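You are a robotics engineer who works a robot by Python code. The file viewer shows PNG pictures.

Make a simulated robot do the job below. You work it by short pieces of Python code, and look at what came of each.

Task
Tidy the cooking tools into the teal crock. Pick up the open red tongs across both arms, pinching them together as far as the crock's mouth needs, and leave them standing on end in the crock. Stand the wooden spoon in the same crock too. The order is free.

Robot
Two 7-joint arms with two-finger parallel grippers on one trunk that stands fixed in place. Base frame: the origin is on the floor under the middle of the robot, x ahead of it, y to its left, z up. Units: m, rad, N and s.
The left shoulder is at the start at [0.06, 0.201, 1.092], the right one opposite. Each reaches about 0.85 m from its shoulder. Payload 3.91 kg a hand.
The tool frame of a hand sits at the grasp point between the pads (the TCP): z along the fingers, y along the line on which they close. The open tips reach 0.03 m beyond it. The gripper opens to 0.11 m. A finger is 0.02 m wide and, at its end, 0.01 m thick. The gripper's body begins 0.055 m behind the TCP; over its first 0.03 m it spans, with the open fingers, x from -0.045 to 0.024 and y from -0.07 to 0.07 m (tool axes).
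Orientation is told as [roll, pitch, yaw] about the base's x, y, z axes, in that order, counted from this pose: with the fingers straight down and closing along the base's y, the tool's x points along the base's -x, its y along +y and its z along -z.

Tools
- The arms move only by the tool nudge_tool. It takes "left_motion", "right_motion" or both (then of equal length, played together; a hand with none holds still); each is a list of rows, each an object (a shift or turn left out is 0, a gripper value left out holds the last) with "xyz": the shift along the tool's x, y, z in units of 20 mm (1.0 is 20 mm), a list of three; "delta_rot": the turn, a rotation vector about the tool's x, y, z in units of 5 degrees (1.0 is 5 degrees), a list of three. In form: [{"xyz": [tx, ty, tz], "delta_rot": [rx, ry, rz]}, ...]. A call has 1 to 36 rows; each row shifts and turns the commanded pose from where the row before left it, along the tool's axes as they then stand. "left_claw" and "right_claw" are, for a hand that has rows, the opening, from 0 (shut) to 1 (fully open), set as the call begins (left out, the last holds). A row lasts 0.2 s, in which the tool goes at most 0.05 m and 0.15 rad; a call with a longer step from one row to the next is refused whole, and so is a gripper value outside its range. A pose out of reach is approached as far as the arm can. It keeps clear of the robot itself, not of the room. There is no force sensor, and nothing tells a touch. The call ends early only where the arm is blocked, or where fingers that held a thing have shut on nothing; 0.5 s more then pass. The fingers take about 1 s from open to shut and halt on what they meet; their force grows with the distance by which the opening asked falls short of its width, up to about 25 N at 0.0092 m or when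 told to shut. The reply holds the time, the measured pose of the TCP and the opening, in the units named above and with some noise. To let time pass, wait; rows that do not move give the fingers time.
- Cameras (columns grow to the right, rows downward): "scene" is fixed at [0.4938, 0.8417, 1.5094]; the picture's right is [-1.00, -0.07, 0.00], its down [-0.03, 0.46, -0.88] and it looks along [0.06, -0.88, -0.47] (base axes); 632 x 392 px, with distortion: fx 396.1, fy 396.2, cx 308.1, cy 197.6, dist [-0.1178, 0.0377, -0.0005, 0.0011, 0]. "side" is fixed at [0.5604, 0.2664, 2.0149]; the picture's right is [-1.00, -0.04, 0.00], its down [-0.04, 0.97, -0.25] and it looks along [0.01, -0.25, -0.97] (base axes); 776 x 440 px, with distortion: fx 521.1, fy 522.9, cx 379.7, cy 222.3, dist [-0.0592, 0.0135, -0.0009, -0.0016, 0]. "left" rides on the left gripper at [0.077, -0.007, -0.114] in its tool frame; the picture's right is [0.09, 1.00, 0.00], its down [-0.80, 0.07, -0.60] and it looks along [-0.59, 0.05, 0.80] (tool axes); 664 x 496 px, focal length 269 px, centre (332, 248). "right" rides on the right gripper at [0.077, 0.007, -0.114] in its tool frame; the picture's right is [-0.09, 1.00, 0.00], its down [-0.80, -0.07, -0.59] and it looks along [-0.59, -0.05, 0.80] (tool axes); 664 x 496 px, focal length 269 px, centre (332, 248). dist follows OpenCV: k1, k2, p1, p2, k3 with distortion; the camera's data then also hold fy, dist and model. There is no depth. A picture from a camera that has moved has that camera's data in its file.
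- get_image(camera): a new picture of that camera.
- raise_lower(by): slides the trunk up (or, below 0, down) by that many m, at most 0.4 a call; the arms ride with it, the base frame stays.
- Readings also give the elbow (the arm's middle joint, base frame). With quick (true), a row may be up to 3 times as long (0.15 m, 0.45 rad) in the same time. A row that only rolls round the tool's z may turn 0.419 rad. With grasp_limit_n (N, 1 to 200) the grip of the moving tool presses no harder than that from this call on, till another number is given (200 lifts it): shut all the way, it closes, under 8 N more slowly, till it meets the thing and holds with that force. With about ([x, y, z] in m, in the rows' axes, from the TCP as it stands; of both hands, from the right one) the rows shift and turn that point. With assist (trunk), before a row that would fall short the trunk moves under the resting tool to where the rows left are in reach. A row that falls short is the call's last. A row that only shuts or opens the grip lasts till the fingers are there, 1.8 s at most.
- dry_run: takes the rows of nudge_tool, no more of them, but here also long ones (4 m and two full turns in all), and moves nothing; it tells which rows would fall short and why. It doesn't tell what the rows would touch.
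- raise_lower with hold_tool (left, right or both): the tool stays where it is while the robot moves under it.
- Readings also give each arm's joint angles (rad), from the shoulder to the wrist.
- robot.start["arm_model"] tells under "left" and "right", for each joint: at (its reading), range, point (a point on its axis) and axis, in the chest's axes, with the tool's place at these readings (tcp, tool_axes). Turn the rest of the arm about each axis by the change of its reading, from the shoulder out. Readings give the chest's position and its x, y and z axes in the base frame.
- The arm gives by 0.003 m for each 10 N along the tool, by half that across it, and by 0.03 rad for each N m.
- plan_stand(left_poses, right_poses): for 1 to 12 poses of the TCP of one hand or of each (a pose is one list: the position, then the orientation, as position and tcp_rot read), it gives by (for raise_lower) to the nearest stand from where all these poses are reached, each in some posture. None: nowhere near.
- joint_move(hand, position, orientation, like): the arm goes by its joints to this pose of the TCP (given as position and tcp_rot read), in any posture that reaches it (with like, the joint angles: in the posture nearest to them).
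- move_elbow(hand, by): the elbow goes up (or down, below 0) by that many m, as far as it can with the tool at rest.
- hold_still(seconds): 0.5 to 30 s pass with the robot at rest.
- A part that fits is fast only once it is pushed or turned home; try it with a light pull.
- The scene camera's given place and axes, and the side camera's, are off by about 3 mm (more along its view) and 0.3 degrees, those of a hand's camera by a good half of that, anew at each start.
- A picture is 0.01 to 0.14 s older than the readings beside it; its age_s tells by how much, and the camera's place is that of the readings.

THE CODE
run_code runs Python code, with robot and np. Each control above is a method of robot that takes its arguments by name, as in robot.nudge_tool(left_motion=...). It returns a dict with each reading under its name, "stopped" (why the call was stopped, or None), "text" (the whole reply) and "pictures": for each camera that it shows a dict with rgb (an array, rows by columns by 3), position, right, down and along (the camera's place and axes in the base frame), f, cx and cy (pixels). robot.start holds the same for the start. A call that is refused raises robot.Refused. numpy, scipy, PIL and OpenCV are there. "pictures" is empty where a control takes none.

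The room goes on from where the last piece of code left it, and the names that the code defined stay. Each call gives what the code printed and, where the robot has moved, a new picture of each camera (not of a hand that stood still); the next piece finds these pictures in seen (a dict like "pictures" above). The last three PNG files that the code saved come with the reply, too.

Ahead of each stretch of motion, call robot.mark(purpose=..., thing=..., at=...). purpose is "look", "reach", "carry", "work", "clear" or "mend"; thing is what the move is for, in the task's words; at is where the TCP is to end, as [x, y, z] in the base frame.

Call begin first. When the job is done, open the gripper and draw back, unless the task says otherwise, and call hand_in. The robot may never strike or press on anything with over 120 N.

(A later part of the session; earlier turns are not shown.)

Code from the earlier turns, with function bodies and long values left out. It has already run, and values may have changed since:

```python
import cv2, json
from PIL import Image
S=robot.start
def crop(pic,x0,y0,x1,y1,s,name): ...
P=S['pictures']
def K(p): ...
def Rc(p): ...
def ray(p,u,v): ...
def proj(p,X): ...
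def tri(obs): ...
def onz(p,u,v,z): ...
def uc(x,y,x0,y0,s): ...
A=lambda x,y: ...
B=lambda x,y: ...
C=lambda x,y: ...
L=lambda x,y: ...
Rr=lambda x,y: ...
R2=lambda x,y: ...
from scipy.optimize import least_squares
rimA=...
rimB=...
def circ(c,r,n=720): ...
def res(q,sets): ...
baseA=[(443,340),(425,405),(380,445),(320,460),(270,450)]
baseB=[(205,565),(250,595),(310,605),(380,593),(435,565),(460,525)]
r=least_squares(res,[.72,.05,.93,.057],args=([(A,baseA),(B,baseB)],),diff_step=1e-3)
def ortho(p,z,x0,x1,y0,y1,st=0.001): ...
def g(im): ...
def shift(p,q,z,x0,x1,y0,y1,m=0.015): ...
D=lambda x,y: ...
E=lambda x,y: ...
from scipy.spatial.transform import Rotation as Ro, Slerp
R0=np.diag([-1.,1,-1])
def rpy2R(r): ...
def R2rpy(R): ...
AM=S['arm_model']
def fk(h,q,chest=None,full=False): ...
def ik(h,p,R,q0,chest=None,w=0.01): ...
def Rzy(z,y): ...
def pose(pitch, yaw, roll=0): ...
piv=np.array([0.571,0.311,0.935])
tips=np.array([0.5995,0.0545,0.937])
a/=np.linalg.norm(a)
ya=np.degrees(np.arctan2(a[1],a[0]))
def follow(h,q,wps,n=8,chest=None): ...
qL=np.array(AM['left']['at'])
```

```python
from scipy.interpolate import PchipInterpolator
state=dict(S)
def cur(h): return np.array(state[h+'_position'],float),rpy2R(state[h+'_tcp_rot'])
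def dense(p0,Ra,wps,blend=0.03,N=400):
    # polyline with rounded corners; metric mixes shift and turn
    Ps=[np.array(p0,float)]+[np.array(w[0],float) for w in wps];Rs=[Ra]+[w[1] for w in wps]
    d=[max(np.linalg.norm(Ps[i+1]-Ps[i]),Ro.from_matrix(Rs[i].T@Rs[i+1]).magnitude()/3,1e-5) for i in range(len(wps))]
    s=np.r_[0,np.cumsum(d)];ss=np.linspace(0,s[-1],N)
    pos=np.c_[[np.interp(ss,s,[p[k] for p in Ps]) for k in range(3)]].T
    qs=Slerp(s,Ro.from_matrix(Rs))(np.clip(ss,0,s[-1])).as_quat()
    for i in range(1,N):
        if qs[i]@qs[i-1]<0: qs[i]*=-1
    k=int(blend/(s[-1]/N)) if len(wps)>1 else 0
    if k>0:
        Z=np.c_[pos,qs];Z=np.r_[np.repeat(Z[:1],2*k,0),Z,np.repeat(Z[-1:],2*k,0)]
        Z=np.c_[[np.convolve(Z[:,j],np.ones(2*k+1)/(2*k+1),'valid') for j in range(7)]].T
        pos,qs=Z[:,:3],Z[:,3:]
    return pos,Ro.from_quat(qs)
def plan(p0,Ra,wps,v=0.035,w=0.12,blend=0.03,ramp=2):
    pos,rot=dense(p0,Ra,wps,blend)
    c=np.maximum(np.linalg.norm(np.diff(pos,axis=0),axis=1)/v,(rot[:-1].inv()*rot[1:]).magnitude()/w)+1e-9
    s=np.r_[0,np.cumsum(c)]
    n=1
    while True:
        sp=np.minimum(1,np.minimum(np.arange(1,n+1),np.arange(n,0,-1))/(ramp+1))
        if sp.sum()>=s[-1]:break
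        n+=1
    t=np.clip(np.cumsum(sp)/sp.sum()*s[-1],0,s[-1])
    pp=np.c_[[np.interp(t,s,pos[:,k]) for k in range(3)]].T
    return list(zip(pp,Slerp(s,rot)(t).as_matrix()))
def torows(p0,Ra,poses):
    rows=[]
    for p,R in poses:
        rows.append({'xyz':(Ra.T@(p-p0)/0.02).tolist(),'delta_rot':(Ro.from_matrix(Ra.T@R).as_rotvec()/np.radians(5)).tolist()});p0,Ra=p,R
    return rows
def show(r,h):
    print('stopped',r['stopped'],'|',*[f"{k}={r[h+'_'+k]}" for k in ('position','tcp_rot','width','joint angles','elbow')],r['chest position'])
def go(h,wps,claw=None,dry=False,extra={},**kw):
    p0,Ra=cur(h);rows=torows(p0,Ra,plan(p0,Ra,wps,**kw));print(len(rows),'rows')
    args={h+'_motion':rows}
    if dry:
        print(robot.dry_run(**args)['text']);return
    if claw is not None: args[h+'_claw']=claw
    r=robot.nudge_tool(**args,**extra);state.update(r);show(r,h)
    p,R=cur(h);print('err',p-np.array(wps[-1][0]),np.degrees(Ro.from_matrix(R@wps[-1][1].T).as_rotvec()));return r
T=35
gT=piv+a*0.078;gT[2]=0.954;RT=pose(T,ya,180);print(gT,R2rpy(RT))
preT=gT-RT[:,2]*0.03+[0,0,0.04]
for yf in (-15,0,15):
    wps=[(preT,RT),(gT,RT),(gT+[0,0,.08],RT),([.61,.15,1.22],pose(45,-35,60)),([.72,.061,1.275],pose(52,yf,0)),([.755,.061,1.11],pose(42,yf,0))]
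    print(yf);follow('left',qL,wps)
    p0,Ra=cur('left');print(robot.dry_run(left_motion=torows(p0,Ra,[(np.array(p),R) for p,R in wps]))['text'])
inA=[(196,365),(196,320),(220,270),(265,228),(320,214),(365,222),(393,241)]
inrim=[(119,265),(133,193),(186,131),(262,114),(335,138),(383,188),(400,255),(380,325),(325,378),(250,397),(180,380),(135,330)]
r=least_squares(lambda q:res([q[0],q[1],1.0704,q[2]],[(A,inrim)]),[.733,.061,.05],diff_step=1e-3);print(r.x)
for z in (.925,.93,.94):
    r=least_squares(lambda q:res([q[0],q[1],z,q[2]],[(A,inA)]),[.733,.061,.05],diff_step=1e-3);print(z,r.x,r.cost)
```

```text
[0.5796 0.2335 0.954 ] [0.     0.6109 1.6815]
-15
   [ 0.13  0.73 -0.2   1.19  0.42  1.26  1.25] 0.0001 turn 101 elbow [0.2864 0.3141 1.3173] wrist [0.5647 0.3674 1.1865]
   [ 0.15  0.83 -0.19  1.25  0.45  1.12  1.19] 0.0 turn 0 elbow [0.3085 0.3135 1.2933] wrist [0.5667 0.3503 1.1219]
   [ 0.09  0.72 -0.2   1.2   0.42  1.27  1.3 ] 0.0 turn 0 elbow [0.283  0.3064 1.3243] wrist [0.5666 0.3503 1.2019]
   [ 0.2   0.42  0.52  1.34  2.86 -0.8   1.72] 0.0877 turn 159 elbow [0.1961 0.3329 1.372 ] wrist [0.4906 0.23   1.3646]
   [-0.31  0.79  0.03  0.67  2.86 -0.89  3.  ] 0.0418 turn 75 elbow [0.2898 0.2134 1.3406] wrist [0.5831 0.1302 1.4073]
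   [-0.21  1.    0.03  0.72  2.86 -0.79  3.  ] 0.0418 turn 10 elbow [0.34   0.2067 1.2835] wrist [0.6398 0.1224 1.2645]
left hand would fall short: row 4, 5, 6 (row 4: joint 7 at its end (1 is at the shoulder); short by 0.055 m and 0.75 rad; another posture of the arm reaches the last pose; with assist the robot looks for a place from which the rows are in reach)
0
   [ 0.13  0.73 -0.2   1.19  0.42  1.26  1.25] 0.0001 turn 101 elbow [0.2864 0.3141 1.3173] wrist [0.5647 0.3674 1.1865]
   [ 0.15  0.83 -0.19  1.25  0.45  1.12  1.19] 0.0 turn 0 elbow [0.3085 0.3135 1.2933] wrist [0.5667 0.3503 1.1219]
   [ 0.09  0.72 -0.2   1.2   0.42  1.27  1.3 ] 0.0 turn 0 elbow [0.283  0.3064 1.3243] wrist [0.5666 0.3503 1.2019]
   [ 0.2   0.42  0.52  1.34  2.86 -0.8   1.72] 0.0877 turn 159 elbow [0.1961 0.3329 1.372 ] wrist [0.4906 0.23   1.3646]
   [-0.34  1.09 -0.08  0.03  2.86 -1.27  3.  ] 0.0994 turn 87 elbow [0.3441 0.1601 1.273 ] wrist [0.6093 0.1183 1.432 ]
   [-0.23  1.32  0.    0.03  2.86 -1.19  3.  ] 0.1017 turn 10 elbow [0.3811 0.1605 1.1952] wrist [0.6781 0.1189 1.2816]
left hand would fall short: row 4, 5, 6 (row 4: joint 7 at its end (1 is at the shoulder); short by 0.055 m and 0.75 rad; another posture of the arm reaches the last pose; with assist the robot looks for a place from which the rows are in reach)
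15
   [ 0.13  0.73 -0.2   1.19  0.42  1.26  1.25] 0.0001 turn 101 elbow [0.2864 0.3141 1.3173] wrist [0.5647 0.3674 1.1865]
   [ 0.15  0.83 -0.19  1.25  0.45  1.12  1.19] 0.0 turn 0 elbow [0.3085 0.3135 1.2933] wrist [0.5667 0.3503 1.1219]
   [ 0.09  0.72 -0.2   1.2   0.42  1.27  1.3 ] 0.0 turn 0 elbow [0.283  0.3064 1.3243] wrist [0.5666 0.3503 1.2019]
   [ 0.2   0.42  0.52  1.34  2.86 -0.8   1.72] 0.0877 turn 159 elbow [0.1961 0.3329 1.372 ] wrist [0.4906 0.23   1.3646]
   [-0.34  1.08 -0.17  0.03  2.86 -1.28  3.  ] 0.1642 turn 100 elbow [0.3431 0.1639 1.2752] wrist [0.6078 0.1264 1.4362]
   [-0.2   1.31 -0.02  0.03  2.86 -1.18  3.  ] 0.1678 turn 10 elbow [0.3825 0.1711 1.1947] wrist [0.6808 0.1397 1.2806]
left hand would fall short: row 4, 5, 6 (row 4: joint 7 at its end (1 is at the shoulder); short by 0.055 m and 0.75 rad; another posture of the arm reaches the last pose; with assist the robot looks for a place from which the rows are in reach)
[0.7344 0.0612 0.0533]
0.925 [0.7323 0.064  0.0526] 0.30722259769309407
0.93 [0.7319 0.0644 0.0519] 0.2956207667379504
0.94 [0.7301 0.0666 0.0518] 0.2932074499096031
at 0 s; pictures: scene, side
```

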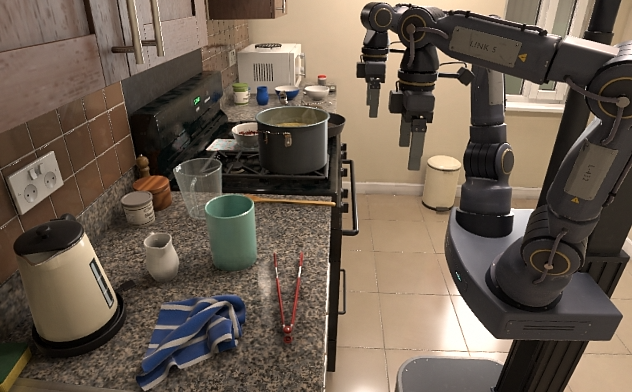

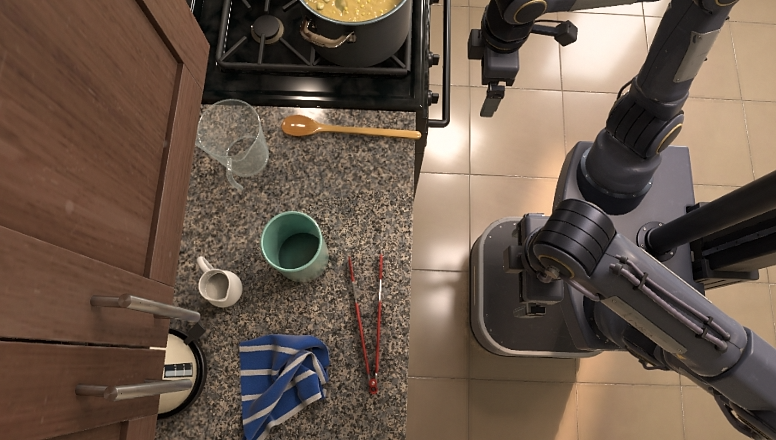

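```python
crock=np.array([0.7325,0.0605]);zr=1.069
def mid(Ra,Rb,s): return Slerp([0,1],Ro.from_matrix([Ra,Rb]))(s).as_matrix()
tipT=RT.T@(tips-gT);pivT=RT.T@(piv-gT);print(tipT,pivT)
def clear(X):
    r=np.linalg.norm(X[:2]-crock);return np.hypot(max(r-0.057,0),max(X[2]-zr,0))
Rv=pose(52,0,0);Re=pose(42,0,0)
top=np.r_[crock+[-0.004,0],zr+0.025]-Rv@tipT
end=np.r_[crock+[-0.004,0],0.932]-Re@tipT
print(top,end)
carry=[(gT+[0,0,.05],RT),([.59,.16,1.17],mid(RT,Rv,.5)),(top+[-.06,.015,0.005],mid(RT,Rv,.92)),(top,Rv)]
ps=plan(gT,RT,carry)
for p,R in ps: print(p,p+R@tipT,round(min(clear(p+R@(tipT*s+pivT*(1-s))) for s in np.linspace(0,1,11)),3))
q=follow('left',qL,[(preT,RT),(gT,RT)]+carry+[(end,Re)])
p0,Ra=cur('left');print(robot.dry_run(left_motion=torows(p0,Ra,[(np.array(p),R) for p,R in [(preT,RT),(gT,RT)]+carry+[(end,Re)]]))['text'])
```

```text
[0.1378 0.     0.1172] [-0.0748  0.     -0.0292]
[0.7209 0.0605 1.2747] [0.7524 0.0605 1.1113]
[0.5796 0.2335 0.9652] [0.5995 0.0545 0.9482] 0.076
[0.5797 0.2331 0.9876] [0.599  0.0541 0.9701] 0.077
[0.5805 0.2274 1.0176] [0.5917 0.0487 0.9922] 0.084
[0.5816 0.2195 1.0355] [0.582  0.0425 0.9984] 0.093
[0.5827 0.2116 1.0535] [0.5733 0.0378 1.0042] 0.1
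[0.5838 0.2037 1.0714] [0.5655 0.0346 1.0097] 0.105
[0.585  0.1957 1.0893] [0.559  0.0328 1.0151] 0.109
[0.5861 0.1878 1.1072] [0.5536 0.0324 1.0205] 0.11
[0.5872 0.1799 1.1252] [0.5496 0.0332 1.0261] 0.11
[0.5883 0.1719 1.1431] [0.547  0.0352 1.0321] 0.11
[0.5896 0.1639 1.1609] [0.546  0.0381 1.0385] 0.111
[0.5947 0.1545 1.1769] [0.5503 0.0404 1.0438] 0.107
[0.6037 0.1437 1.1911] [0.5599 0.0421 1.048 ] 0.1
[0.6128 0.1329 1.2052] [0.5712 0.0443 1.0531] 0.092
[0.6219 0.122  1.2193] [0.5839 0.0468 1.0593] 0.084
[0.631  0.1112 1.2334] [0.598  0.0495 1.0666] 0.073
[0.6401 0.1003 1.2475] [0.6135 0.0522 1.0752] 0.063
[0.6493 0.0894 1.2616] [0.6302 0.0547 1.0851] 0.048
[0.6607 0.0786 1.2744] [0.6504 0.057  1.0952] 0.036
[0.6885 0.0686 1.2774] [0.6876 0.059  1.0968] 0.028
[0.7101 0.0632 1.2756] [0.7148 0.0601 1.0948] 0.026
[0.7209 0.0605 1.2747] [0.7285 0.0605 1.094 ] 0.025
   [ 0.13  0.73 -0.2   1.19  0.42  1.26  1.25] 0.0001 turn 101 elbow [0.2864 0.3141 1.3173] wrist [0.5647 0.3674 1.1865]
   [ 0.15  0.83 -0.19  1.25  0.45  1.12  1.19] 0.0 turn 0 elbow [0.3085 0.3135 1.2933] wrist [0.5667 0.3503 1.1219]
   [ 0.11  0.75 -0.2   1.22  0.43  1.21  1.26] 0.0 turn 0 elbow [0.292  0.3089 1.3141] wrist [0.5666 0.3503 1.1719]
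   [-0.38  0.5  -0.24  1.24 -0.18  1.1   1.05] 0.0 turn 61 elbow [0.213  0.245  1.3903] wrist [0.5176 0.1842 1.3603]
   [-0.59  0.62 -0.22  0.99 -0.57  0.94  0.65] 0.0 turn 51 elbow [0.2251 0.1919 1.387 ] wrist [0.5115 0.0724 1.42  ]
   [-0.52  0.79 -0.18  0.77 -0.57  0.88  0.48] 0.0001 turn 10 elbow [0.2711 0.1707 1.355 ] wrist [0.5594 0.0605 1.4009]
   [-0.39  0.99 -0.16  0.82 -0.53  0.77  0.49] 0.0 turn 10 elbow [0.323  0.1626 1.3026] wrist [0.6153 0.0605 1.2636]
every row is in reach
at 0 s; pictures: scene, side
```

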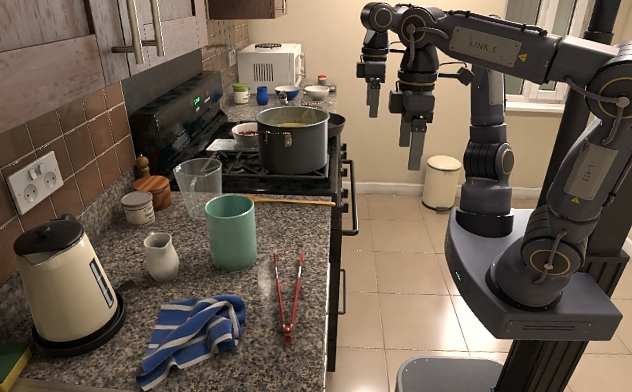

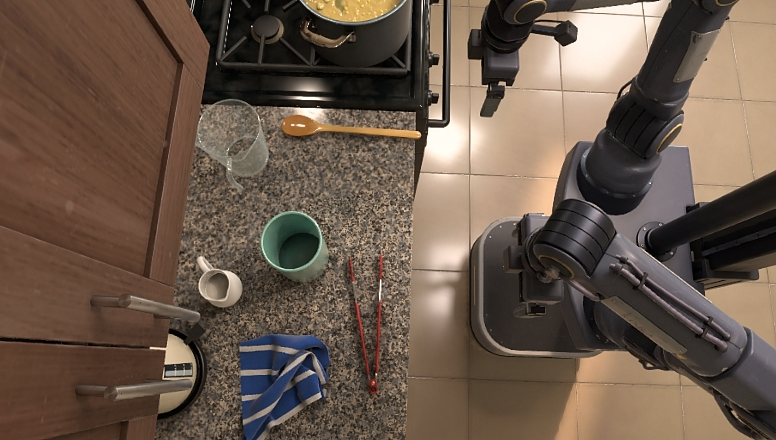

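```python
robot.mark(purpose="reach",thing="red tongs",at=gT.tolist())
r=go('left',[(preT,RT)],claw=0.65)
```

```text
17 rows
stopped None | position=[0.5773, 0.2496, 1.0199] tcp_rot=[-0.003, 0.608, 1.684] width=0.0721 joint angles=[0.113, 0.728, -0.222, 1.199, 0.431, 1.26, 1.25] elbow=[0.2829, 0.3117, 1.3206] [0.0029, 0.0001, 1.0916]
err [-0.0004 -0.001   0.0013] [ 0.1789 -0.1217  0.2443]
at 4 s; pictures: scene, left, side
```

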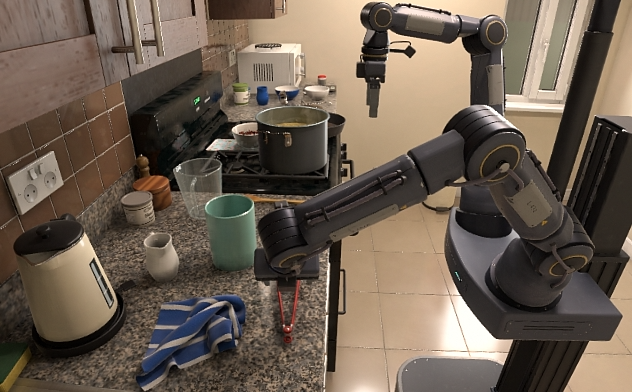

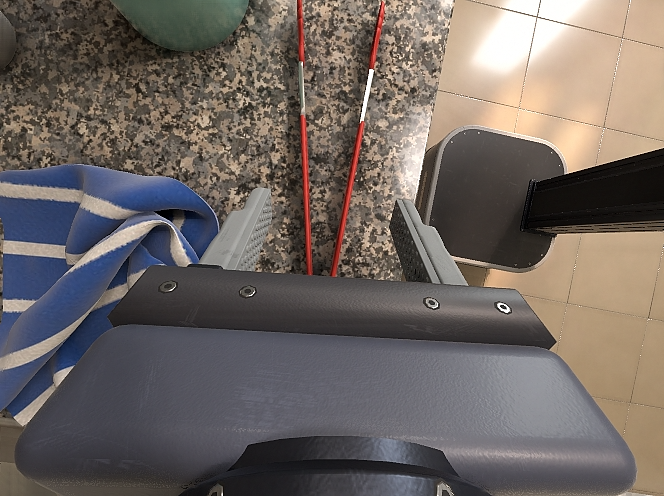

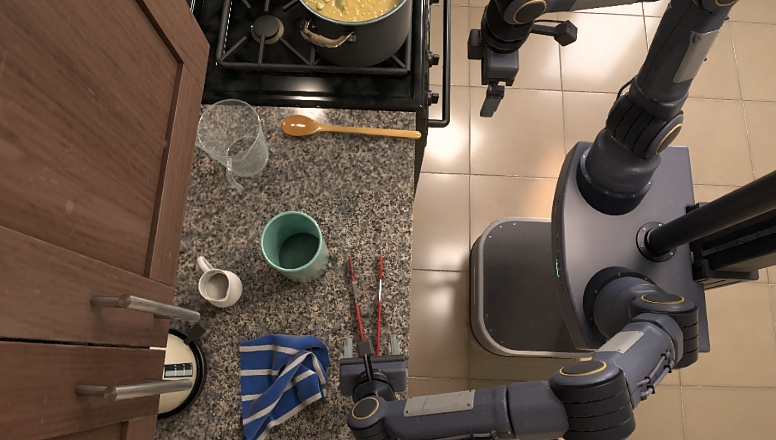

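```python
L1=seen['left']
for uv in [(303,115),(362,124),(310,272),(333.5,272),(301,62),(372,70)]: print(uv,onz(L1,*uv,0.944))
for box in [(0.51,0.55,0.08,0.14),(0.51,0.55,0.15,0.2),(0.63,0.68,0.13,0.19),(0.70,0.76,0.13,0.2),(0.575,0.61,0.07,0.12)]:
    c=np.array([(box[0]+box[1])/2,(box[2]+box[3])/2,0.92]);obs=[(L1,*proj(L1,c)[0])]
    for k in ('side','scene','left','right'):
        s,sc=shift(L1,P[k],0.92,*box);print(k,s,round(sc,2))
        if sc>0.6: obs.append((P[k],*proj(P[k],c+[s[0],s[1],0])[0]))
    print(tri(obs))
p,R=cur('left')
print(proj(L1,[p+R@np.array([x,y,0.03]) for x in (.01,-.01) for y in (-.036,.036)]))
crop(L1,200,0,480,300,4,'a.png')
```

```text
(303, 115) [0.6141 0.1597 0.944 ]
(362, 124) [0.5677 0.157  0.944 ]
(310, 272) [0.5865 0.279  0.944 ]
(333.5, 272) [0.5682 0.2757 0.944 ]
(301, 62) [0.6229 0.1204 0.944 ]
(372, 70) [0.5678 0.1144 0.944 ]
side [-0.0027 -0.0035] 0.86
scene [-0.0037 -0.0066] 0.71
left [-0.0047 -0.0032] 0.89
right [-0.0017 -0.0075] 0.86
(array([0.5278, 0.1057, 0.9178]), [[2.5, -3.0], [-0.3, -0.2], [-0.7, 1.3], [-0.6, 0.5], [1.3, -0.9]])
side [-0.0026 -0.0019] 0.69
scene [-0.0036 -0.0049] 0.51
left [-0.0046 -0.0023] 0.72
right [-0.0015 -0.0063] 0.67
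(array([0.5287, 0.1729, 0.9151]), [[0.2, -0.5], [-0.7, 0.1], [-0.2, 0.3], [0.7, -1.1]])
side [ 0.0001 -0.0022] 0.91
scene [-0.0012 -0.0055] 0.65
left [-0.0031 -0.0026] 0.89
right [ 0.0004 -0.0068] 0.79
(array([0.6551, 0.1568, 0.9184]), [[1.0, -2.9], [0.1, -0.4], [-0.7, 1.2], [-0.4, 0.6], [1.4, -0.7]])
side [ 0.0016 -0.0017] 0.91
scene [-0.0001 -0.005 ] 0.86
left [-0.0148  0.0016] 0.15
right [ 0.0016 -0.0062] 0.21
(array([0.7297, 0.1642, 0.9224]), [[-1.0, -2.3], [0.7, 0.3], [-0.5, 0.4]])
side [-0.0012 -0.0038] 0.94
scene [-0.0024 -0.0069] 0.86
left [-0.0038 -0.0033] 0.73
right [-0.0006 -0.0078] 0.76
(array([0.5916, 0.0904, 0.9179]), [[1.8, -3.4], [-0.1, -0.2], [-0.7, 1.3], [-0.6, 0.5], [1.3, -0.8]])
[[271.9128 188.0617]
 [396.1316 198.0708]
 [273.3608 218.4464]
 [388.8293 227.0449]]
at 4 s; pictures: a.png
```

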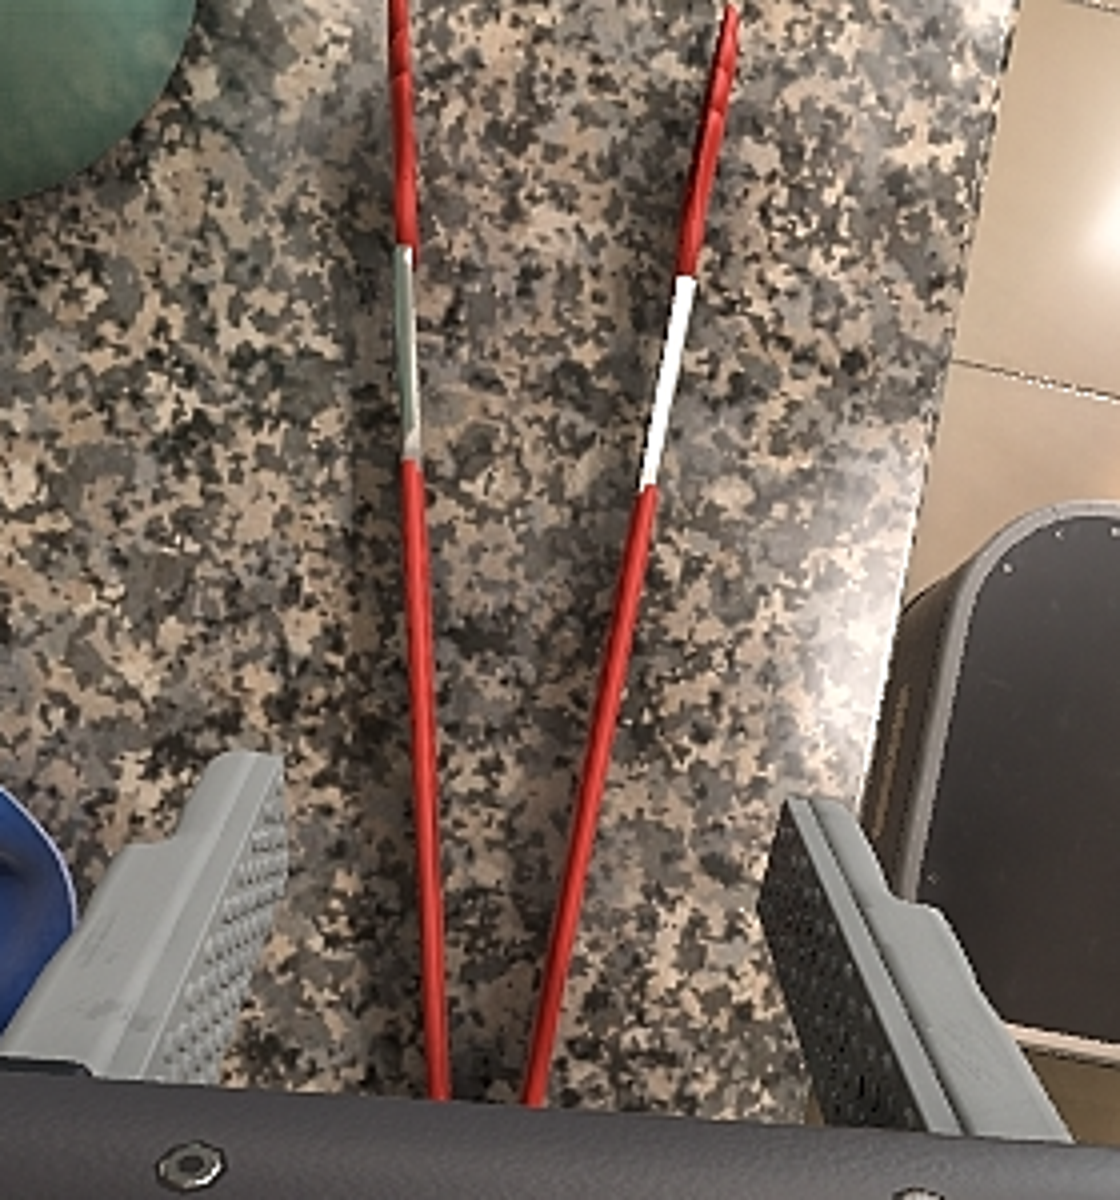

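```python
views={'side':(P['side'],'side'),'scene':(P['scene'],'scene'),'l0':(P['left'],'left'),'r0':(P['right'],'right'),'l1':(L1,'left')}
def collect(views,z0=0.917):
    feats=[]
    for x in np.arange(0.53,0.80,0.04):
        for y in np.arange(-0.26,0.36,0.04):
            c=np.array([x,y,z0]);obs={'side':proj(P['side'],c)[0]}
            for k,(p,_) in views.items():
                if k=='side':continue
                u,v=proj(p,c)[0];H,W=p['rgb'].shape[:2]
                if not(15<u<W-15 and 15<v<H-15):continue
                s,sc=shift(P['side'],p,z0,x-.02,x+.02,y-.02,y+.02,m=0.012)
                if sc>0.78 and np.abs(s).max()<0.008: obs[k]=proj(p,c+[s[0],s[1],0])[0]
            if len(obs)>1: feats.append((c,obs))
    return feats
def adj(p,d):
    q=dict(p);M=Rc(p);q['position']=p['position']+M.T@d[:3];M2=Ro.from_rotvec(d[3:6]).as_matrix().T@M;q['right'],q['down'],q['along']=M2;return q
cams=['side','scene','left','right']
def bundle(views,feats,known=[]):
    hv=[k for k in views if views[k][1] in('left','right')]
    n0=25+6*len(hv)
    def mk(x):
        V={}
        for k,(p,c) in views.items():
            d=x[1+6*cams.index(c):7+6*cams.index(c)].copy()
            if k in hv: d=d+x[25+6*hv.index(k):31+6*hv.index(k)]
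            V[k]=adj(p,d)
        return V
    sig=np.r_[[.003,.003,.005,.005,.005,.005]*2,[.0017,.0017,.003,.003,.003,.003]*2,[.0006,.0006,.0006,.002,.002,.002]*len(hv)]
    idx={k:[i for i,f in enumerate(feats) if k in f[1]] for k in views}
    def f(x):
        V=mk(x);X=np.c_[x[n0:].reshape(-1,2),np.full(len(feats),x[0])];o=[x[1:n0]/sig]
        for k in views:
            if idx[k]: o.append(((proj(V[k],X[idx[k]])-np.array([feats[i][1][k] for i in idx[k]]))/0.35).ravel())
        for k,Xk,uv in known: o.append((proj(V[k],Xk)[0]-uv)/1.0)
        return np.concatenate(o)
    x0=np.r_[0.917,np.zeros(n0-1),np.array([c[:2] for c,_ in feats]).ravel()]
    r=least_squares(f,x0,loss='soft_l1',f_scale=2,x_scale=0.001)
    print('z',r.x[0],'+-',np.sqrt(np.linalg.inv(r.jac.T@r.jac)[0,0]),'rms',r.fun.std(),{k:len(v) for k,v in idx.items()});print(r.x[1:n0].reshape(-1,6))
    return mk(r.x),{c:r.x[1+6*i:7+6*i] for i,c in enumerate(cams)},r.x[0]
feats=collect(views)
V,dc,zc=bundle(views,feats)
known=[('l1',p+R@np.array([.01,-.036,.03]),[270.5,188.5]),('l1',p+R@np.array([.01,.036,.03]),[396.5,199.3])]
V,dc,zc=bundle(views,feats,known)
A=lambda x,y:(V['side'],*uc(x,y,240,190,5));B=lambda x,y:(V['scene'],*uc(x,y,180,170,6));C=lambda x,y:(V['side'],*uc(x,y,260,90,6))
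L=lambda x,y:(V['l0'],*uc(x,y,260,200,6));Rr=lambda x,y:(V['r0'],*uc(x,y,460,160,5));R2=lambda x,y:(V['r0'],*uc(x,y,270,150,6))
for n,o in dict(pivot=[A(666,963),B(648,953),L(927,284),Rr(877,186)],ring=[A(667,998),B(648,1015),L(958,256),Rr(888,153)],tipfar=[A(546,332),B(567,497),L(151,353)],tipnear=[A(707,320),L(125,191),Rr(74,213),(V['l1'],382.5,1)],spoonend=[C(968,271),B(935,205),R2(277,130)], neck=[C(372,226),R2(331,735)]).items():
    print(n,*tri(o))
r=least_squares(res,[.733,.06,1.07,.057],args=([(A,rimA),(B,rimB)],),diff_step=1e-3);print(r.x)
for uv in [(303,115),(362,124),(310,272),(333.5,272)]: print(uv,onz(V['l1'],*uv,zc+0.025))
```

```text
z 0.9143492044090583 +- 0.0019369746196044903 rms 0.36288919776007394 {'side': 81, 'scene': 43, 'l0': 37, 'r0': 51, 'l1': 26}
[[ 0.0004 -0.0002  0.0003 -0.0006 -0.0018  0.0021]
 [-0.0016  0.0022 -0.0062 -0.0028 -0.0016  0.0012]
 [-0.001   0.0001 -0.0006 -0.0004  0.0012  0.0005]
 [ 0.0004 -0.0005 -0.001   0.0009 -0.0004 -0.0007]
 [-0.0002 -0.      0.0002 -0.0006  0.0006  0.0001]
 [ 0.0001 -0.0001 -0.      0.0004 -0.0002 -0.0003]
 [ 0.0001  0.     -0.0002  0.0004 -0.0001  0.0001]]
z 0.9138851933596401 +- 0.0013211610155854368 rms 0.37267179926250793 {'side': 81, 'scene': 43, 'l0': 37, 'r0': 51, 'l1': 26}
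[[ 0.0006  0.0001  0.0022 -0.0001 -0.0013  0.0022]
 [-0.0011  0.0026 -0.0044 -0.0028 -0.0013  0.0012]
 [-0.0004 -0.0004  0.0003 -0.0001  0.0004  0.0005]
 [ 0.0005 -0.001  -0.0006  0.0014 -0.0007 -0.0007]
 [-0.0004 -0.0001  0.0001 -0.0003  0.      0.0001]
 [ 0.0001 -0.0001 -0.      0.0006 -0.0003 -0.0003]
 [ 0.0004  0.     -0.0001  0.0003  0.0002  0.0001]]
pivot [0.5731 0.3129 0.944 ] [[0.1, 0.5], [-0.2, -0.4], [-0.0, -0.0], [-0.3, -0.1]]
ring [0.5711 0.3266 0.9297] [[0.7, 0.3], [0.3, 0.2], [0.0, 0.1], [-1.0, 1.1]]
tipfar [0.6354 0.0585 0.9326] [[0.2, -0.4], [0.3, 0.5], [0.1, 0.7]]
tipnear [0.5682 0.0501 0.9305] [[0.0, -0.4], [-0.3, -0.2], [0.4, 0.6], [0.1, 2.1]]
spoonend [ 0.4886 -0.2284  0.9193] [[0.2, 0.1], [-0.2, -0.1], [-0.0, -0.2]]
neck [ 0.7156 -0.2366  0.9224] [[-0.1, -0.1], [0.2, -0.1]]
[0.736  0.0594 1.0632 0.0579]
(303, 115) [0.6147 0.1571 0.9389]
(362, 124) [0.5672 0.1543 0.9389]
(310, 272) [0.5865 0.2792 0.9389]
(333.5, 272) [0.5678 0.2758 0.9389]
at 4 s; pictures: none, as the robot has not moved
```

```python
zc=0.914;crock=np.array([0.736,0.0594]);zr=1.063
piv=np.array([0.5731,0.3129,0.9297]);tips=np.array([0.6018,0.0543,0.9315]);a=(tips-piv);a/=np.linalg.norm(a);ya=np.degrees(np.arctan2(a[1],a[0]))
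gT=piv+a*0.078;gT[2]=0.9475;RT=pose(T,ya,180)
robot.mark(purpose="reach",thing="red tongs",at=gT.tolist())
r=go('left',[(gT,RT)],v=0.025)
Z={'xyz':[0,0,0],'delta_rot':[0,0,0]}
def grip(h,c,**kw):
    r=robot.nudge_tool(**{h+'_motion':[Z],h+'_claw':c},**kw);state.update(r);show(r,h);return r
if r['stopped'] is None:
    L2=r['pictures'].get('left')
    r=grip('left',0.0)
```

```text
5 rows
stopped None | position=[0.5815, 0.2362, 0.9473] tcp_rot=[0.003, 0.613, 1.68] width=0.0721 joint angles=[0.148, 0.846, -0.197, 1.237, 0.463, 1.126, 1.173] elbow=[0.3106, 0.3116, 1.2895] [0.003, 0.0001, 1.0916]
err [-0.0002  0.0008 -0.0002] [-0.137   0.1264 -0.1747]
stopped None | position=[0.582, 0.2366, 0.9478] tcp_rot=[0.005, 0.612, 1.682] width=0.0126 joint angles=[0.148, 0.848, -0.199, 1.234, 0.463, 1.129, 1.175] elbow=[0.3114, 0.3142, 1.2888] [0.0031, 0.0001, 1.0916]
at 7 s; pictures: scene, left, side
```

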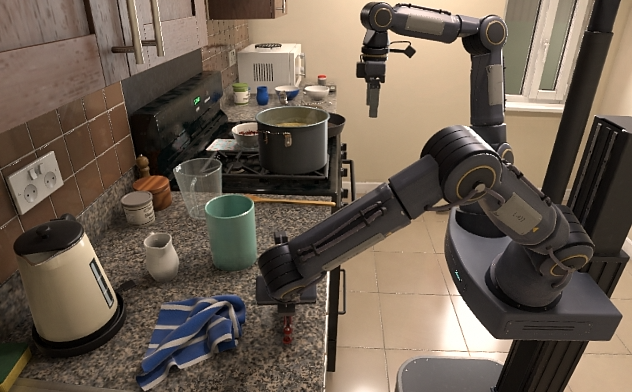

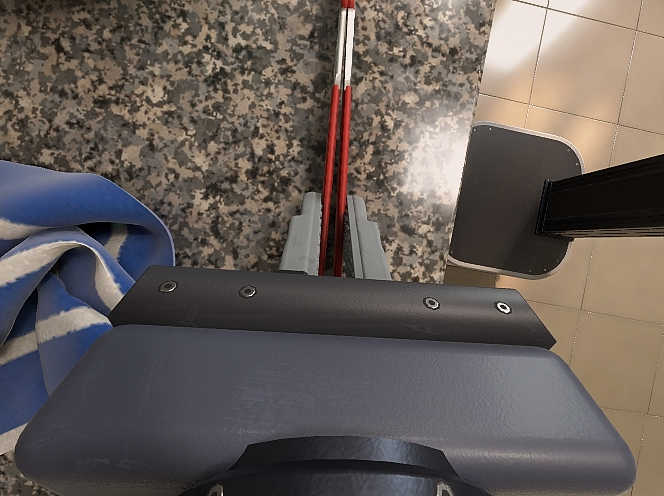

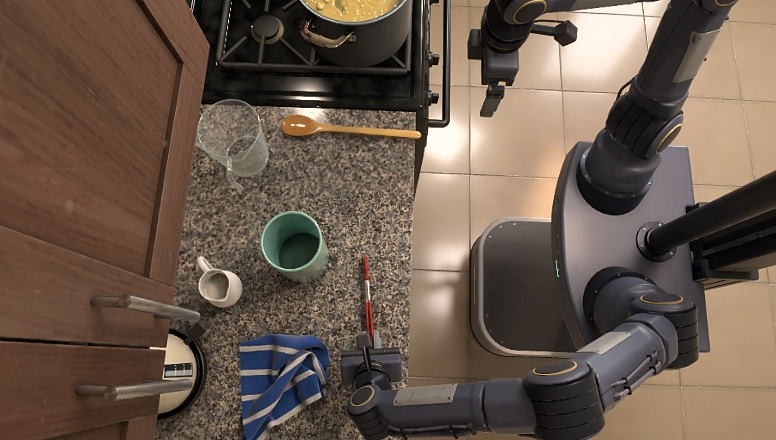

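```python
L3=seen['left']
p,R=cur('left');tipT=R.T@(tips+a*0.002-p);pivT=R.T@(piv-p);tipT[1]=pivT[1]=0
top=np.r_[crock+[-0.004,0],zr+0.025]-Rv@tipT
end=np.r_[crock+[-0.004,0],0.925]-Re@tipT
carry=[(gT+[0,0,.05],RT),([.595,.16,1.165],mid(RT,Rv,.5)),(top+[-.06,.015,0.005],mid(RT,Rv,.92)),(top,Rv)]
robot.mark(purpose="carry",thing="red tongs",at=end.tolist())
r=go('left',carry)
```

```text
22 rows
stopped None | position=[0.7246, 0.0584, 1.275] tcp_rot=[-0.013, -0.912, 0.009] width=0.0129 joint angles=[-0.527, 0.799, -0.206, 0.761, -0.545, 0.869, 0.471] elbow=[0.269, 0.171, 1.354] [0.0024, -0.001, 1.0917]
err [-0.0006 -0.001   0.001 ] [-0.4561 -0.2558 -0.0723]
at 12 s; pictures: scene, left, side
```

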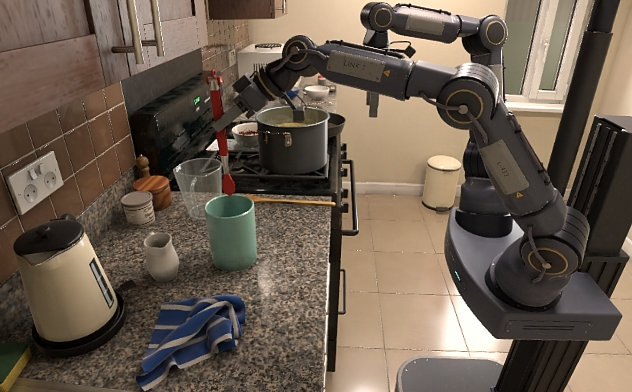

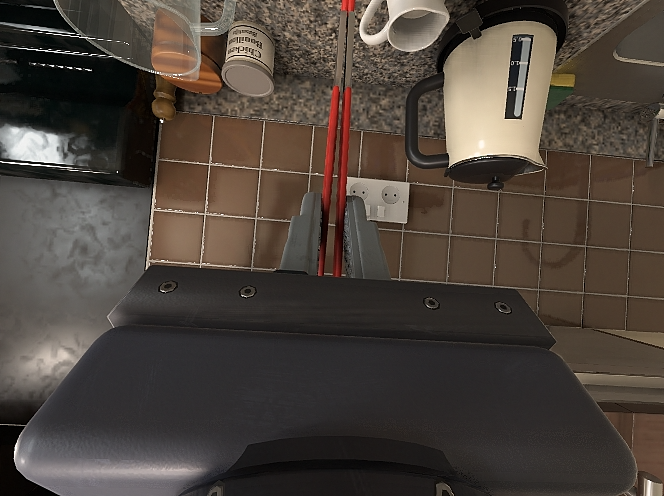

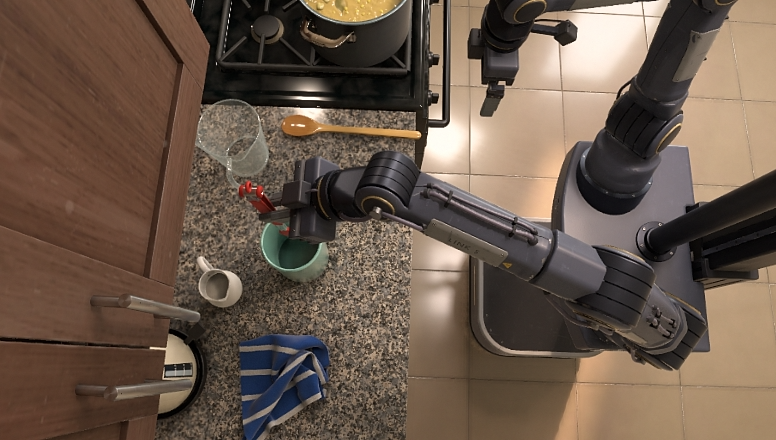

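```python
def fix(k,src=None): return adj((src or seen)[k],dc[k])
def over(p,pts,x0,y0,x1,y1,s,name,lines=[]):
    im=np.array(Image.fromarray(p['rgb'][y0:y1,x0:x1]).resize(((x1-x0)*s,(y1-y0)*s),Image.BICUBIC))
    f=lambda X:((proj(p,X)-[x0,y0]+.5)*s-.5).round().astype(np.int32)
    if len(pts):
        for u,v in f(pts): cv2.circle(im,(int(u),int(v)),4,(255,255,0),1)
    for l in lines: cv2.polylines(im,[f(l)],False,(0,255,255),1)
    Image.fromarray(im).save(name)
p,R=cur('left');pts=[p+R@tipT,p+R@pivT,p];print(pts)
over(fix('scene'),pts,180,55,310,280,5,'a.png',[circ([*crock,zr],.058)])
over(fix('side'),pts,220,150,350,290,6,'b.png',[circ([*crock,zr],.058)])
for pit in (42,41,40):
    Re=pose(pit,0,0);end=np.r_[crock+[-0.004,0],0.925]-Re@tipT
    t_=end+Re@tipT;p_=end+Re@pivT;s=(zr-t_[2])/(p_[2]-t_[2]);print(pit,end,'axis at rim',t_+(p_-t_)*s-[*crock,0],'finger corner',end+Re@[.01,0,.03],end+Re@[-.01,0,.03])
for z in (.918,.922,.93):
    r=least_squares(lambda q:res([q[0],q[1],z,q[2]],[(A,inA)]),[.733,.061,.05],diff_step=1e-3);print(z,r.x,r.cost)
r=least_squares(lambda q:res([q[0],q[1],zr,q[2]],[(A,inrim)]),[.733,.061,.05],diff_step=1e-3);print(r.x)
```

```text
[array([0.7322, 0.0569, 1.0891]), array([0.7463, 0.059 , 1.3509]), array([0.7246, 0.0584, 1.275 ])]
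42 [0.7576 0.0594 1.1093] axis at rim [0.0287 0.     1.063 ] finger corner [0.7703 0.0594 1.0803] [0.7851 0.0594 1.0937]
41 [0.7608 0.0594 1.1088] axis at rim [0.0313 0.     1.063 ] finger corner [0.773  0.0594 1.0796] [0.7881 0.0594 1.0928]
40 [0.764  0.0594 1.1083] axis at rim [0.0338 0.     1.063 ] finger corner [0.7757 0.0594 1.0789] [0.791  0.0594 1.0918]
0.918 [0.7342 0.0625 0.0529] 0.3041641376794536
0.922 [0.7339 0.0629 0.0523] 0.2929001557883866
0.93 [0.7325 0.0644 0.052 ] 0.29576037211777195
[0.7361 0.0594 0.0536]
at 12 s; pictures: a.png, b.png
```

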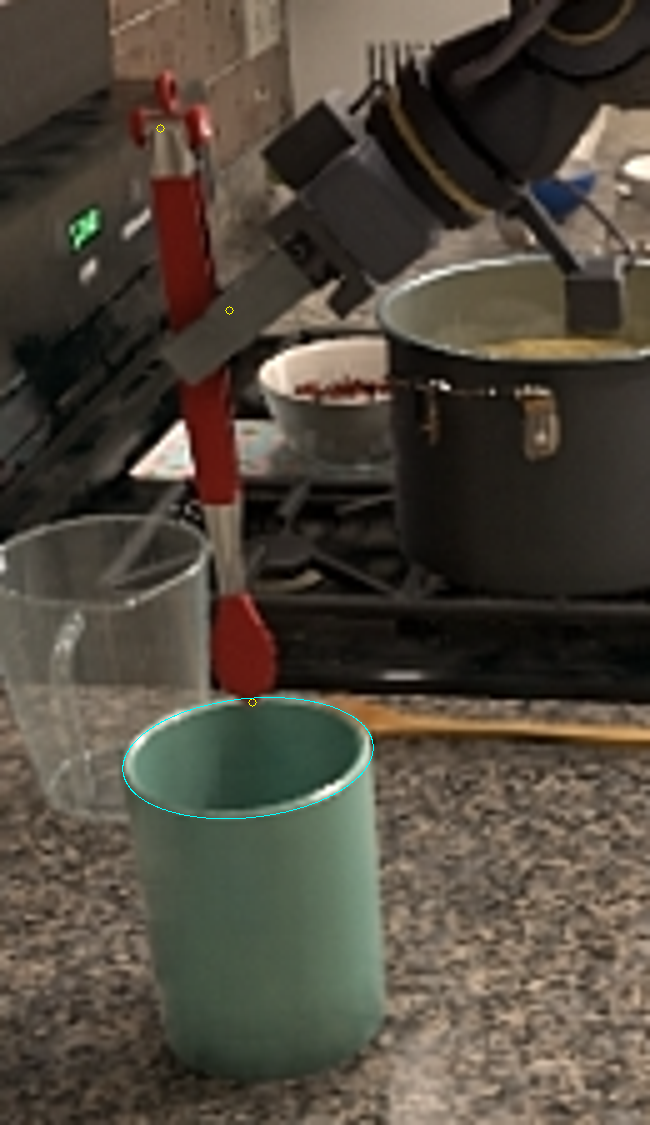

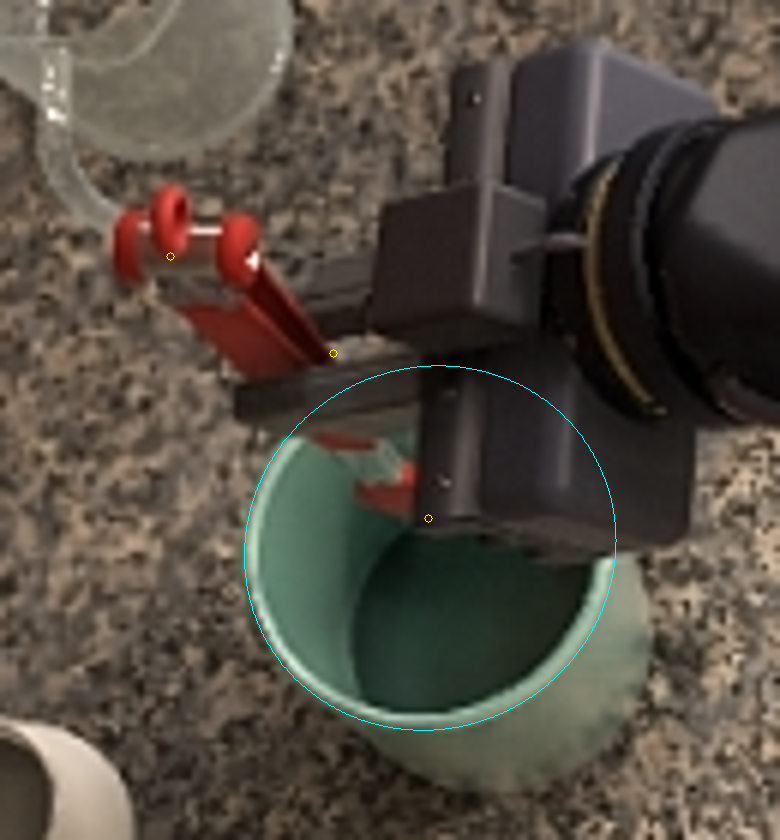

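```python
Re=pose(41,0,0);end=np.r_[crock+[-0.004,0.001],0.9235]-Re@tipT
robot.mark(purpose="carry",thing="red tongs",at=end.tolist())
r=go('left',[(end,Re)],v=0.025,ramp=3)
s2={k:robot.get_image(camera=k)['pictures'][k] for k in ('scene','side')}
p,R=cur('left');pts=[p+R@tipT,p+R@pivT,p];print(pts)
over(fix('scene',s2),pts,170,110,310,280,5,'a.png',[circ([*crock,zr],.058)])
over(fix('side',s2),pts,220,170,350,300,6,'b.png',[circ([*crock,zr],.058)])
```

```text
10 rows
stopped None | position=[0.7588, 0.0617, 1.1073] tcp_rot=[0.007, -0.717, -0.002] width=0.0129 joint angles=[-0.393, 1.021, -0.178, 0.763, -0.482, 0.798, 0.452] elbow=[0.3255, 0.1611, 1.2937] [0.0025, -0.0011, 1.0918]
err [-0.002   0.0013 -0.    ] [ 0.3024 -0.0814  0.1487]
[array([0.7302, 0.0626, 0.9234]), array([0.7948, 0.0614, 1.1775]), array([0.7588, 0.0617, 1.1073])]
at 14 s; pictures: scene, left, side, a.png, b.png
```

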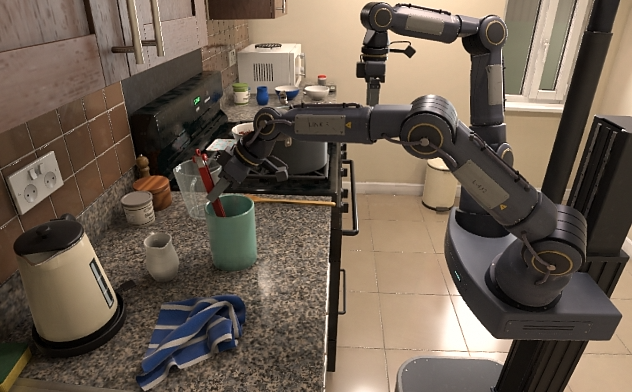

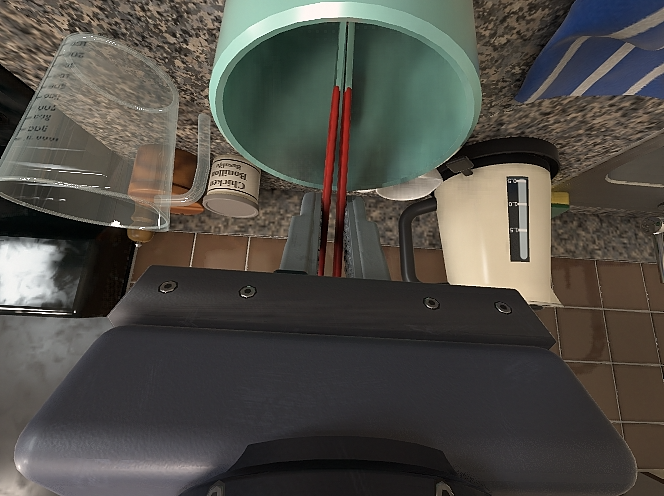

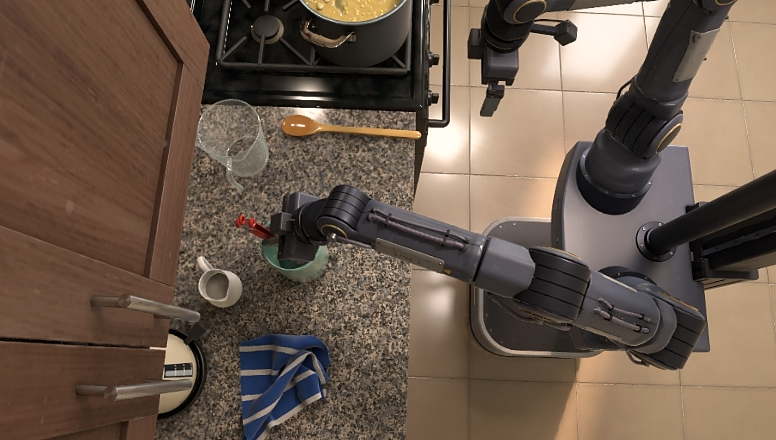

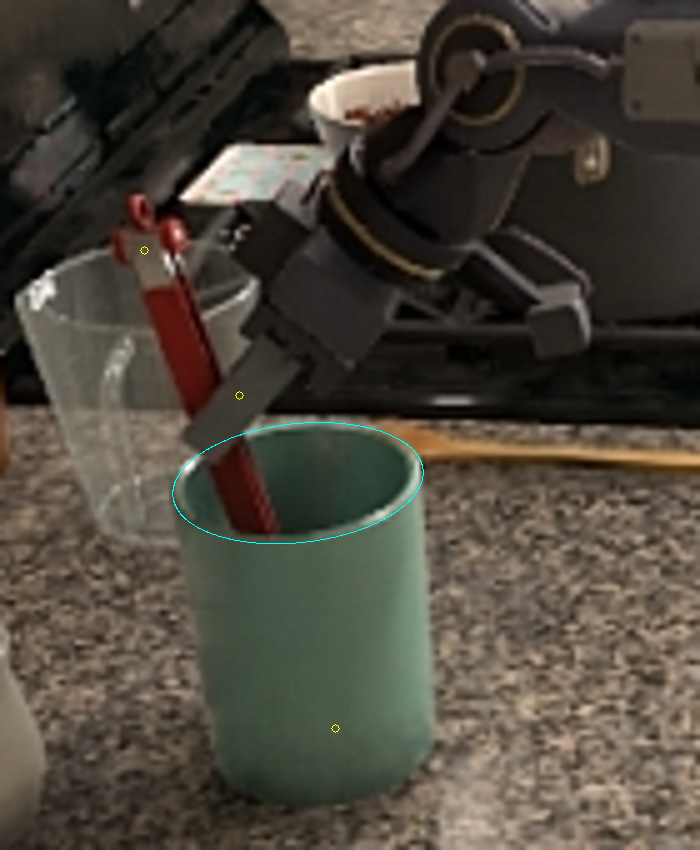

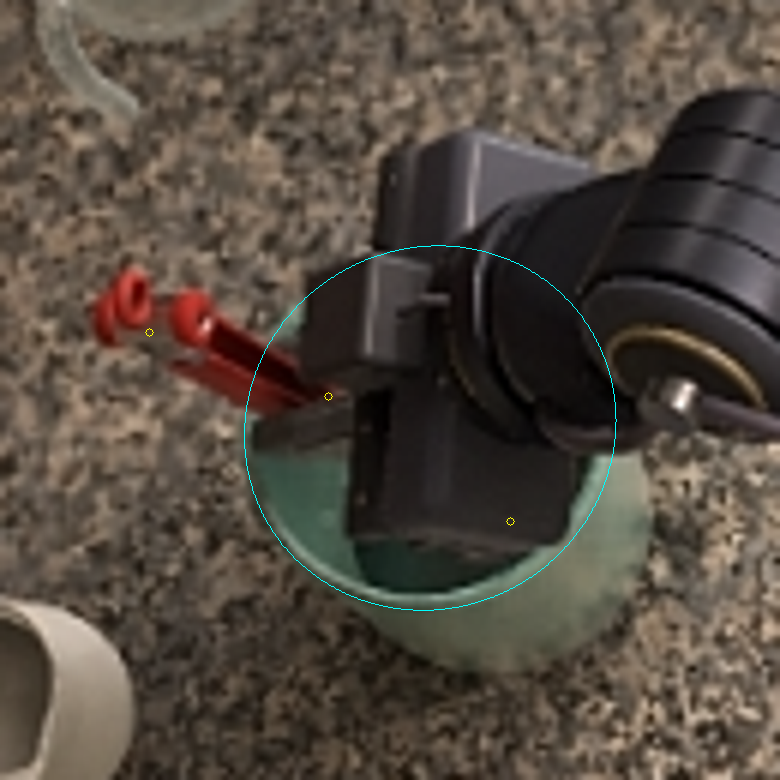

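```python
parkL=np.array([0.50,0.30,1.20])
robot.mark(purpose="clear",thing="red tongs",at=parkL.tolist())
r=grip('left',0.65)
```

```text
stopped None | position=[0.7598, 0.0628, 1.1066] tcp_rot=[0.01, -0.715, -0.006] width=0.0714 joint angles=[-0.389, 1.025, -0.178, 0.761, -0.482, 0.801, 0.449] elbow=[0.3289, 0.1594, 1.2905] [0.0025, -0.0011, 1.0917]
at 16 s; pictures: scene, left, side
```

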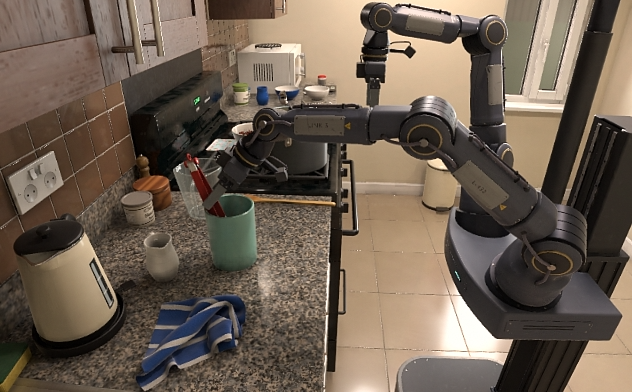

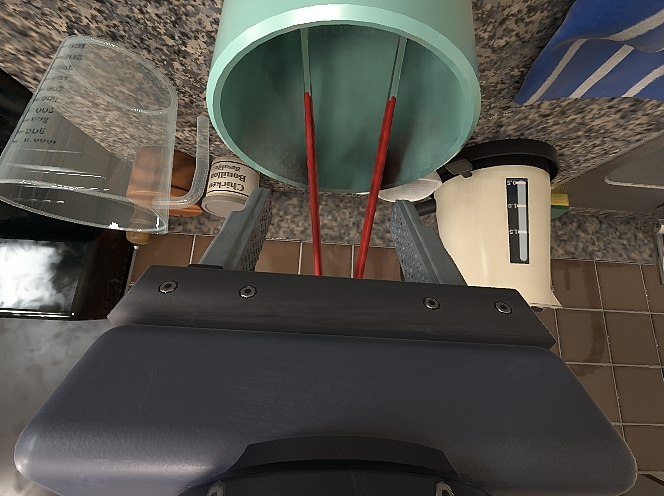

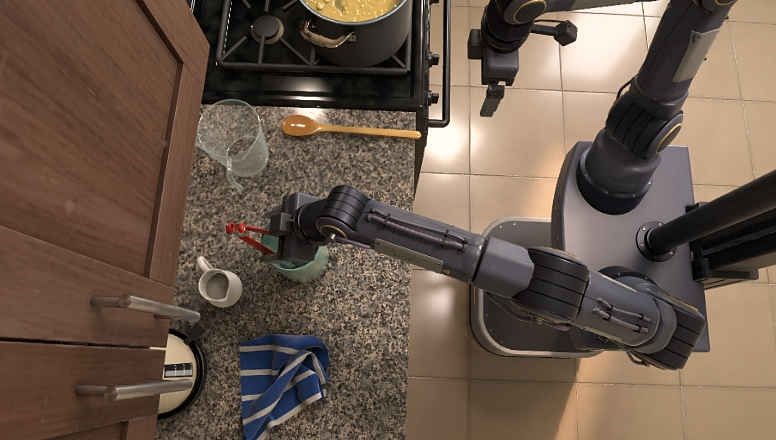

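```python
p,R=cur('left')
robot.mark(purpose="clear",thing="red tongs",at=parkL.tolist())
r=go('left',[(p+[-0.07,0,0.06],R),(parkL,R)],claw=1.0)
crop(P['side'],270,0,450,160,6,'a.png')
crop(P['scene'],240,95,350,215,8,'b.png')
crop(P['left'],0,170,170,400,5,'c.png')
print([onz(*C(*p),0.921) for p in [(128,212),(225,148),(220,277),(372,226),(480,218),(480,252),(600,226),(600,262),(900,244),(900,293),(968,271)]])
```

```text
14 rows
stopped None | position=[0.5007, 0.2996, 1.2004] tcp_rot=[0.008, -0.715, -0.006] width=0.1098 joint angles=[-0.302, -0.007, -0.3, 1.759, -0.435, 0.689, 0.103] elbow=[0.0582, 0.316, 1.4079] [0.0017, 0.0007, 1.0922]
err [ 0.0007 -0.0004  0.0004] [-0.0865  0.0005 -0.0751]
[array([ 0.8091, -0.2389,  0.921 ]), array([ 0.7743, -0.2669,  0.921 ]), array([ 0.7717, -0.2136,  0.921 ]), array([ 0.7157, -0.2368,  0.921 ]), array([ 0.6749, -0.2417,  0.921 ]), array([ 0.674 , -0.2278,  0.921 ]), array([ 0.6291, -0.2403,  0.921 ]), array([ 0.6283, -0.2255,  0.921 ]), array([ 0.5151, -0.2377,  0.921 ]), array([ 0.5146, -0.2177,  0.921 ]), array([ 0.4891, -0.2278,  0.921 ])]
at 20 s; pictures: scene, left, side, a.png, b.png, c.png
```

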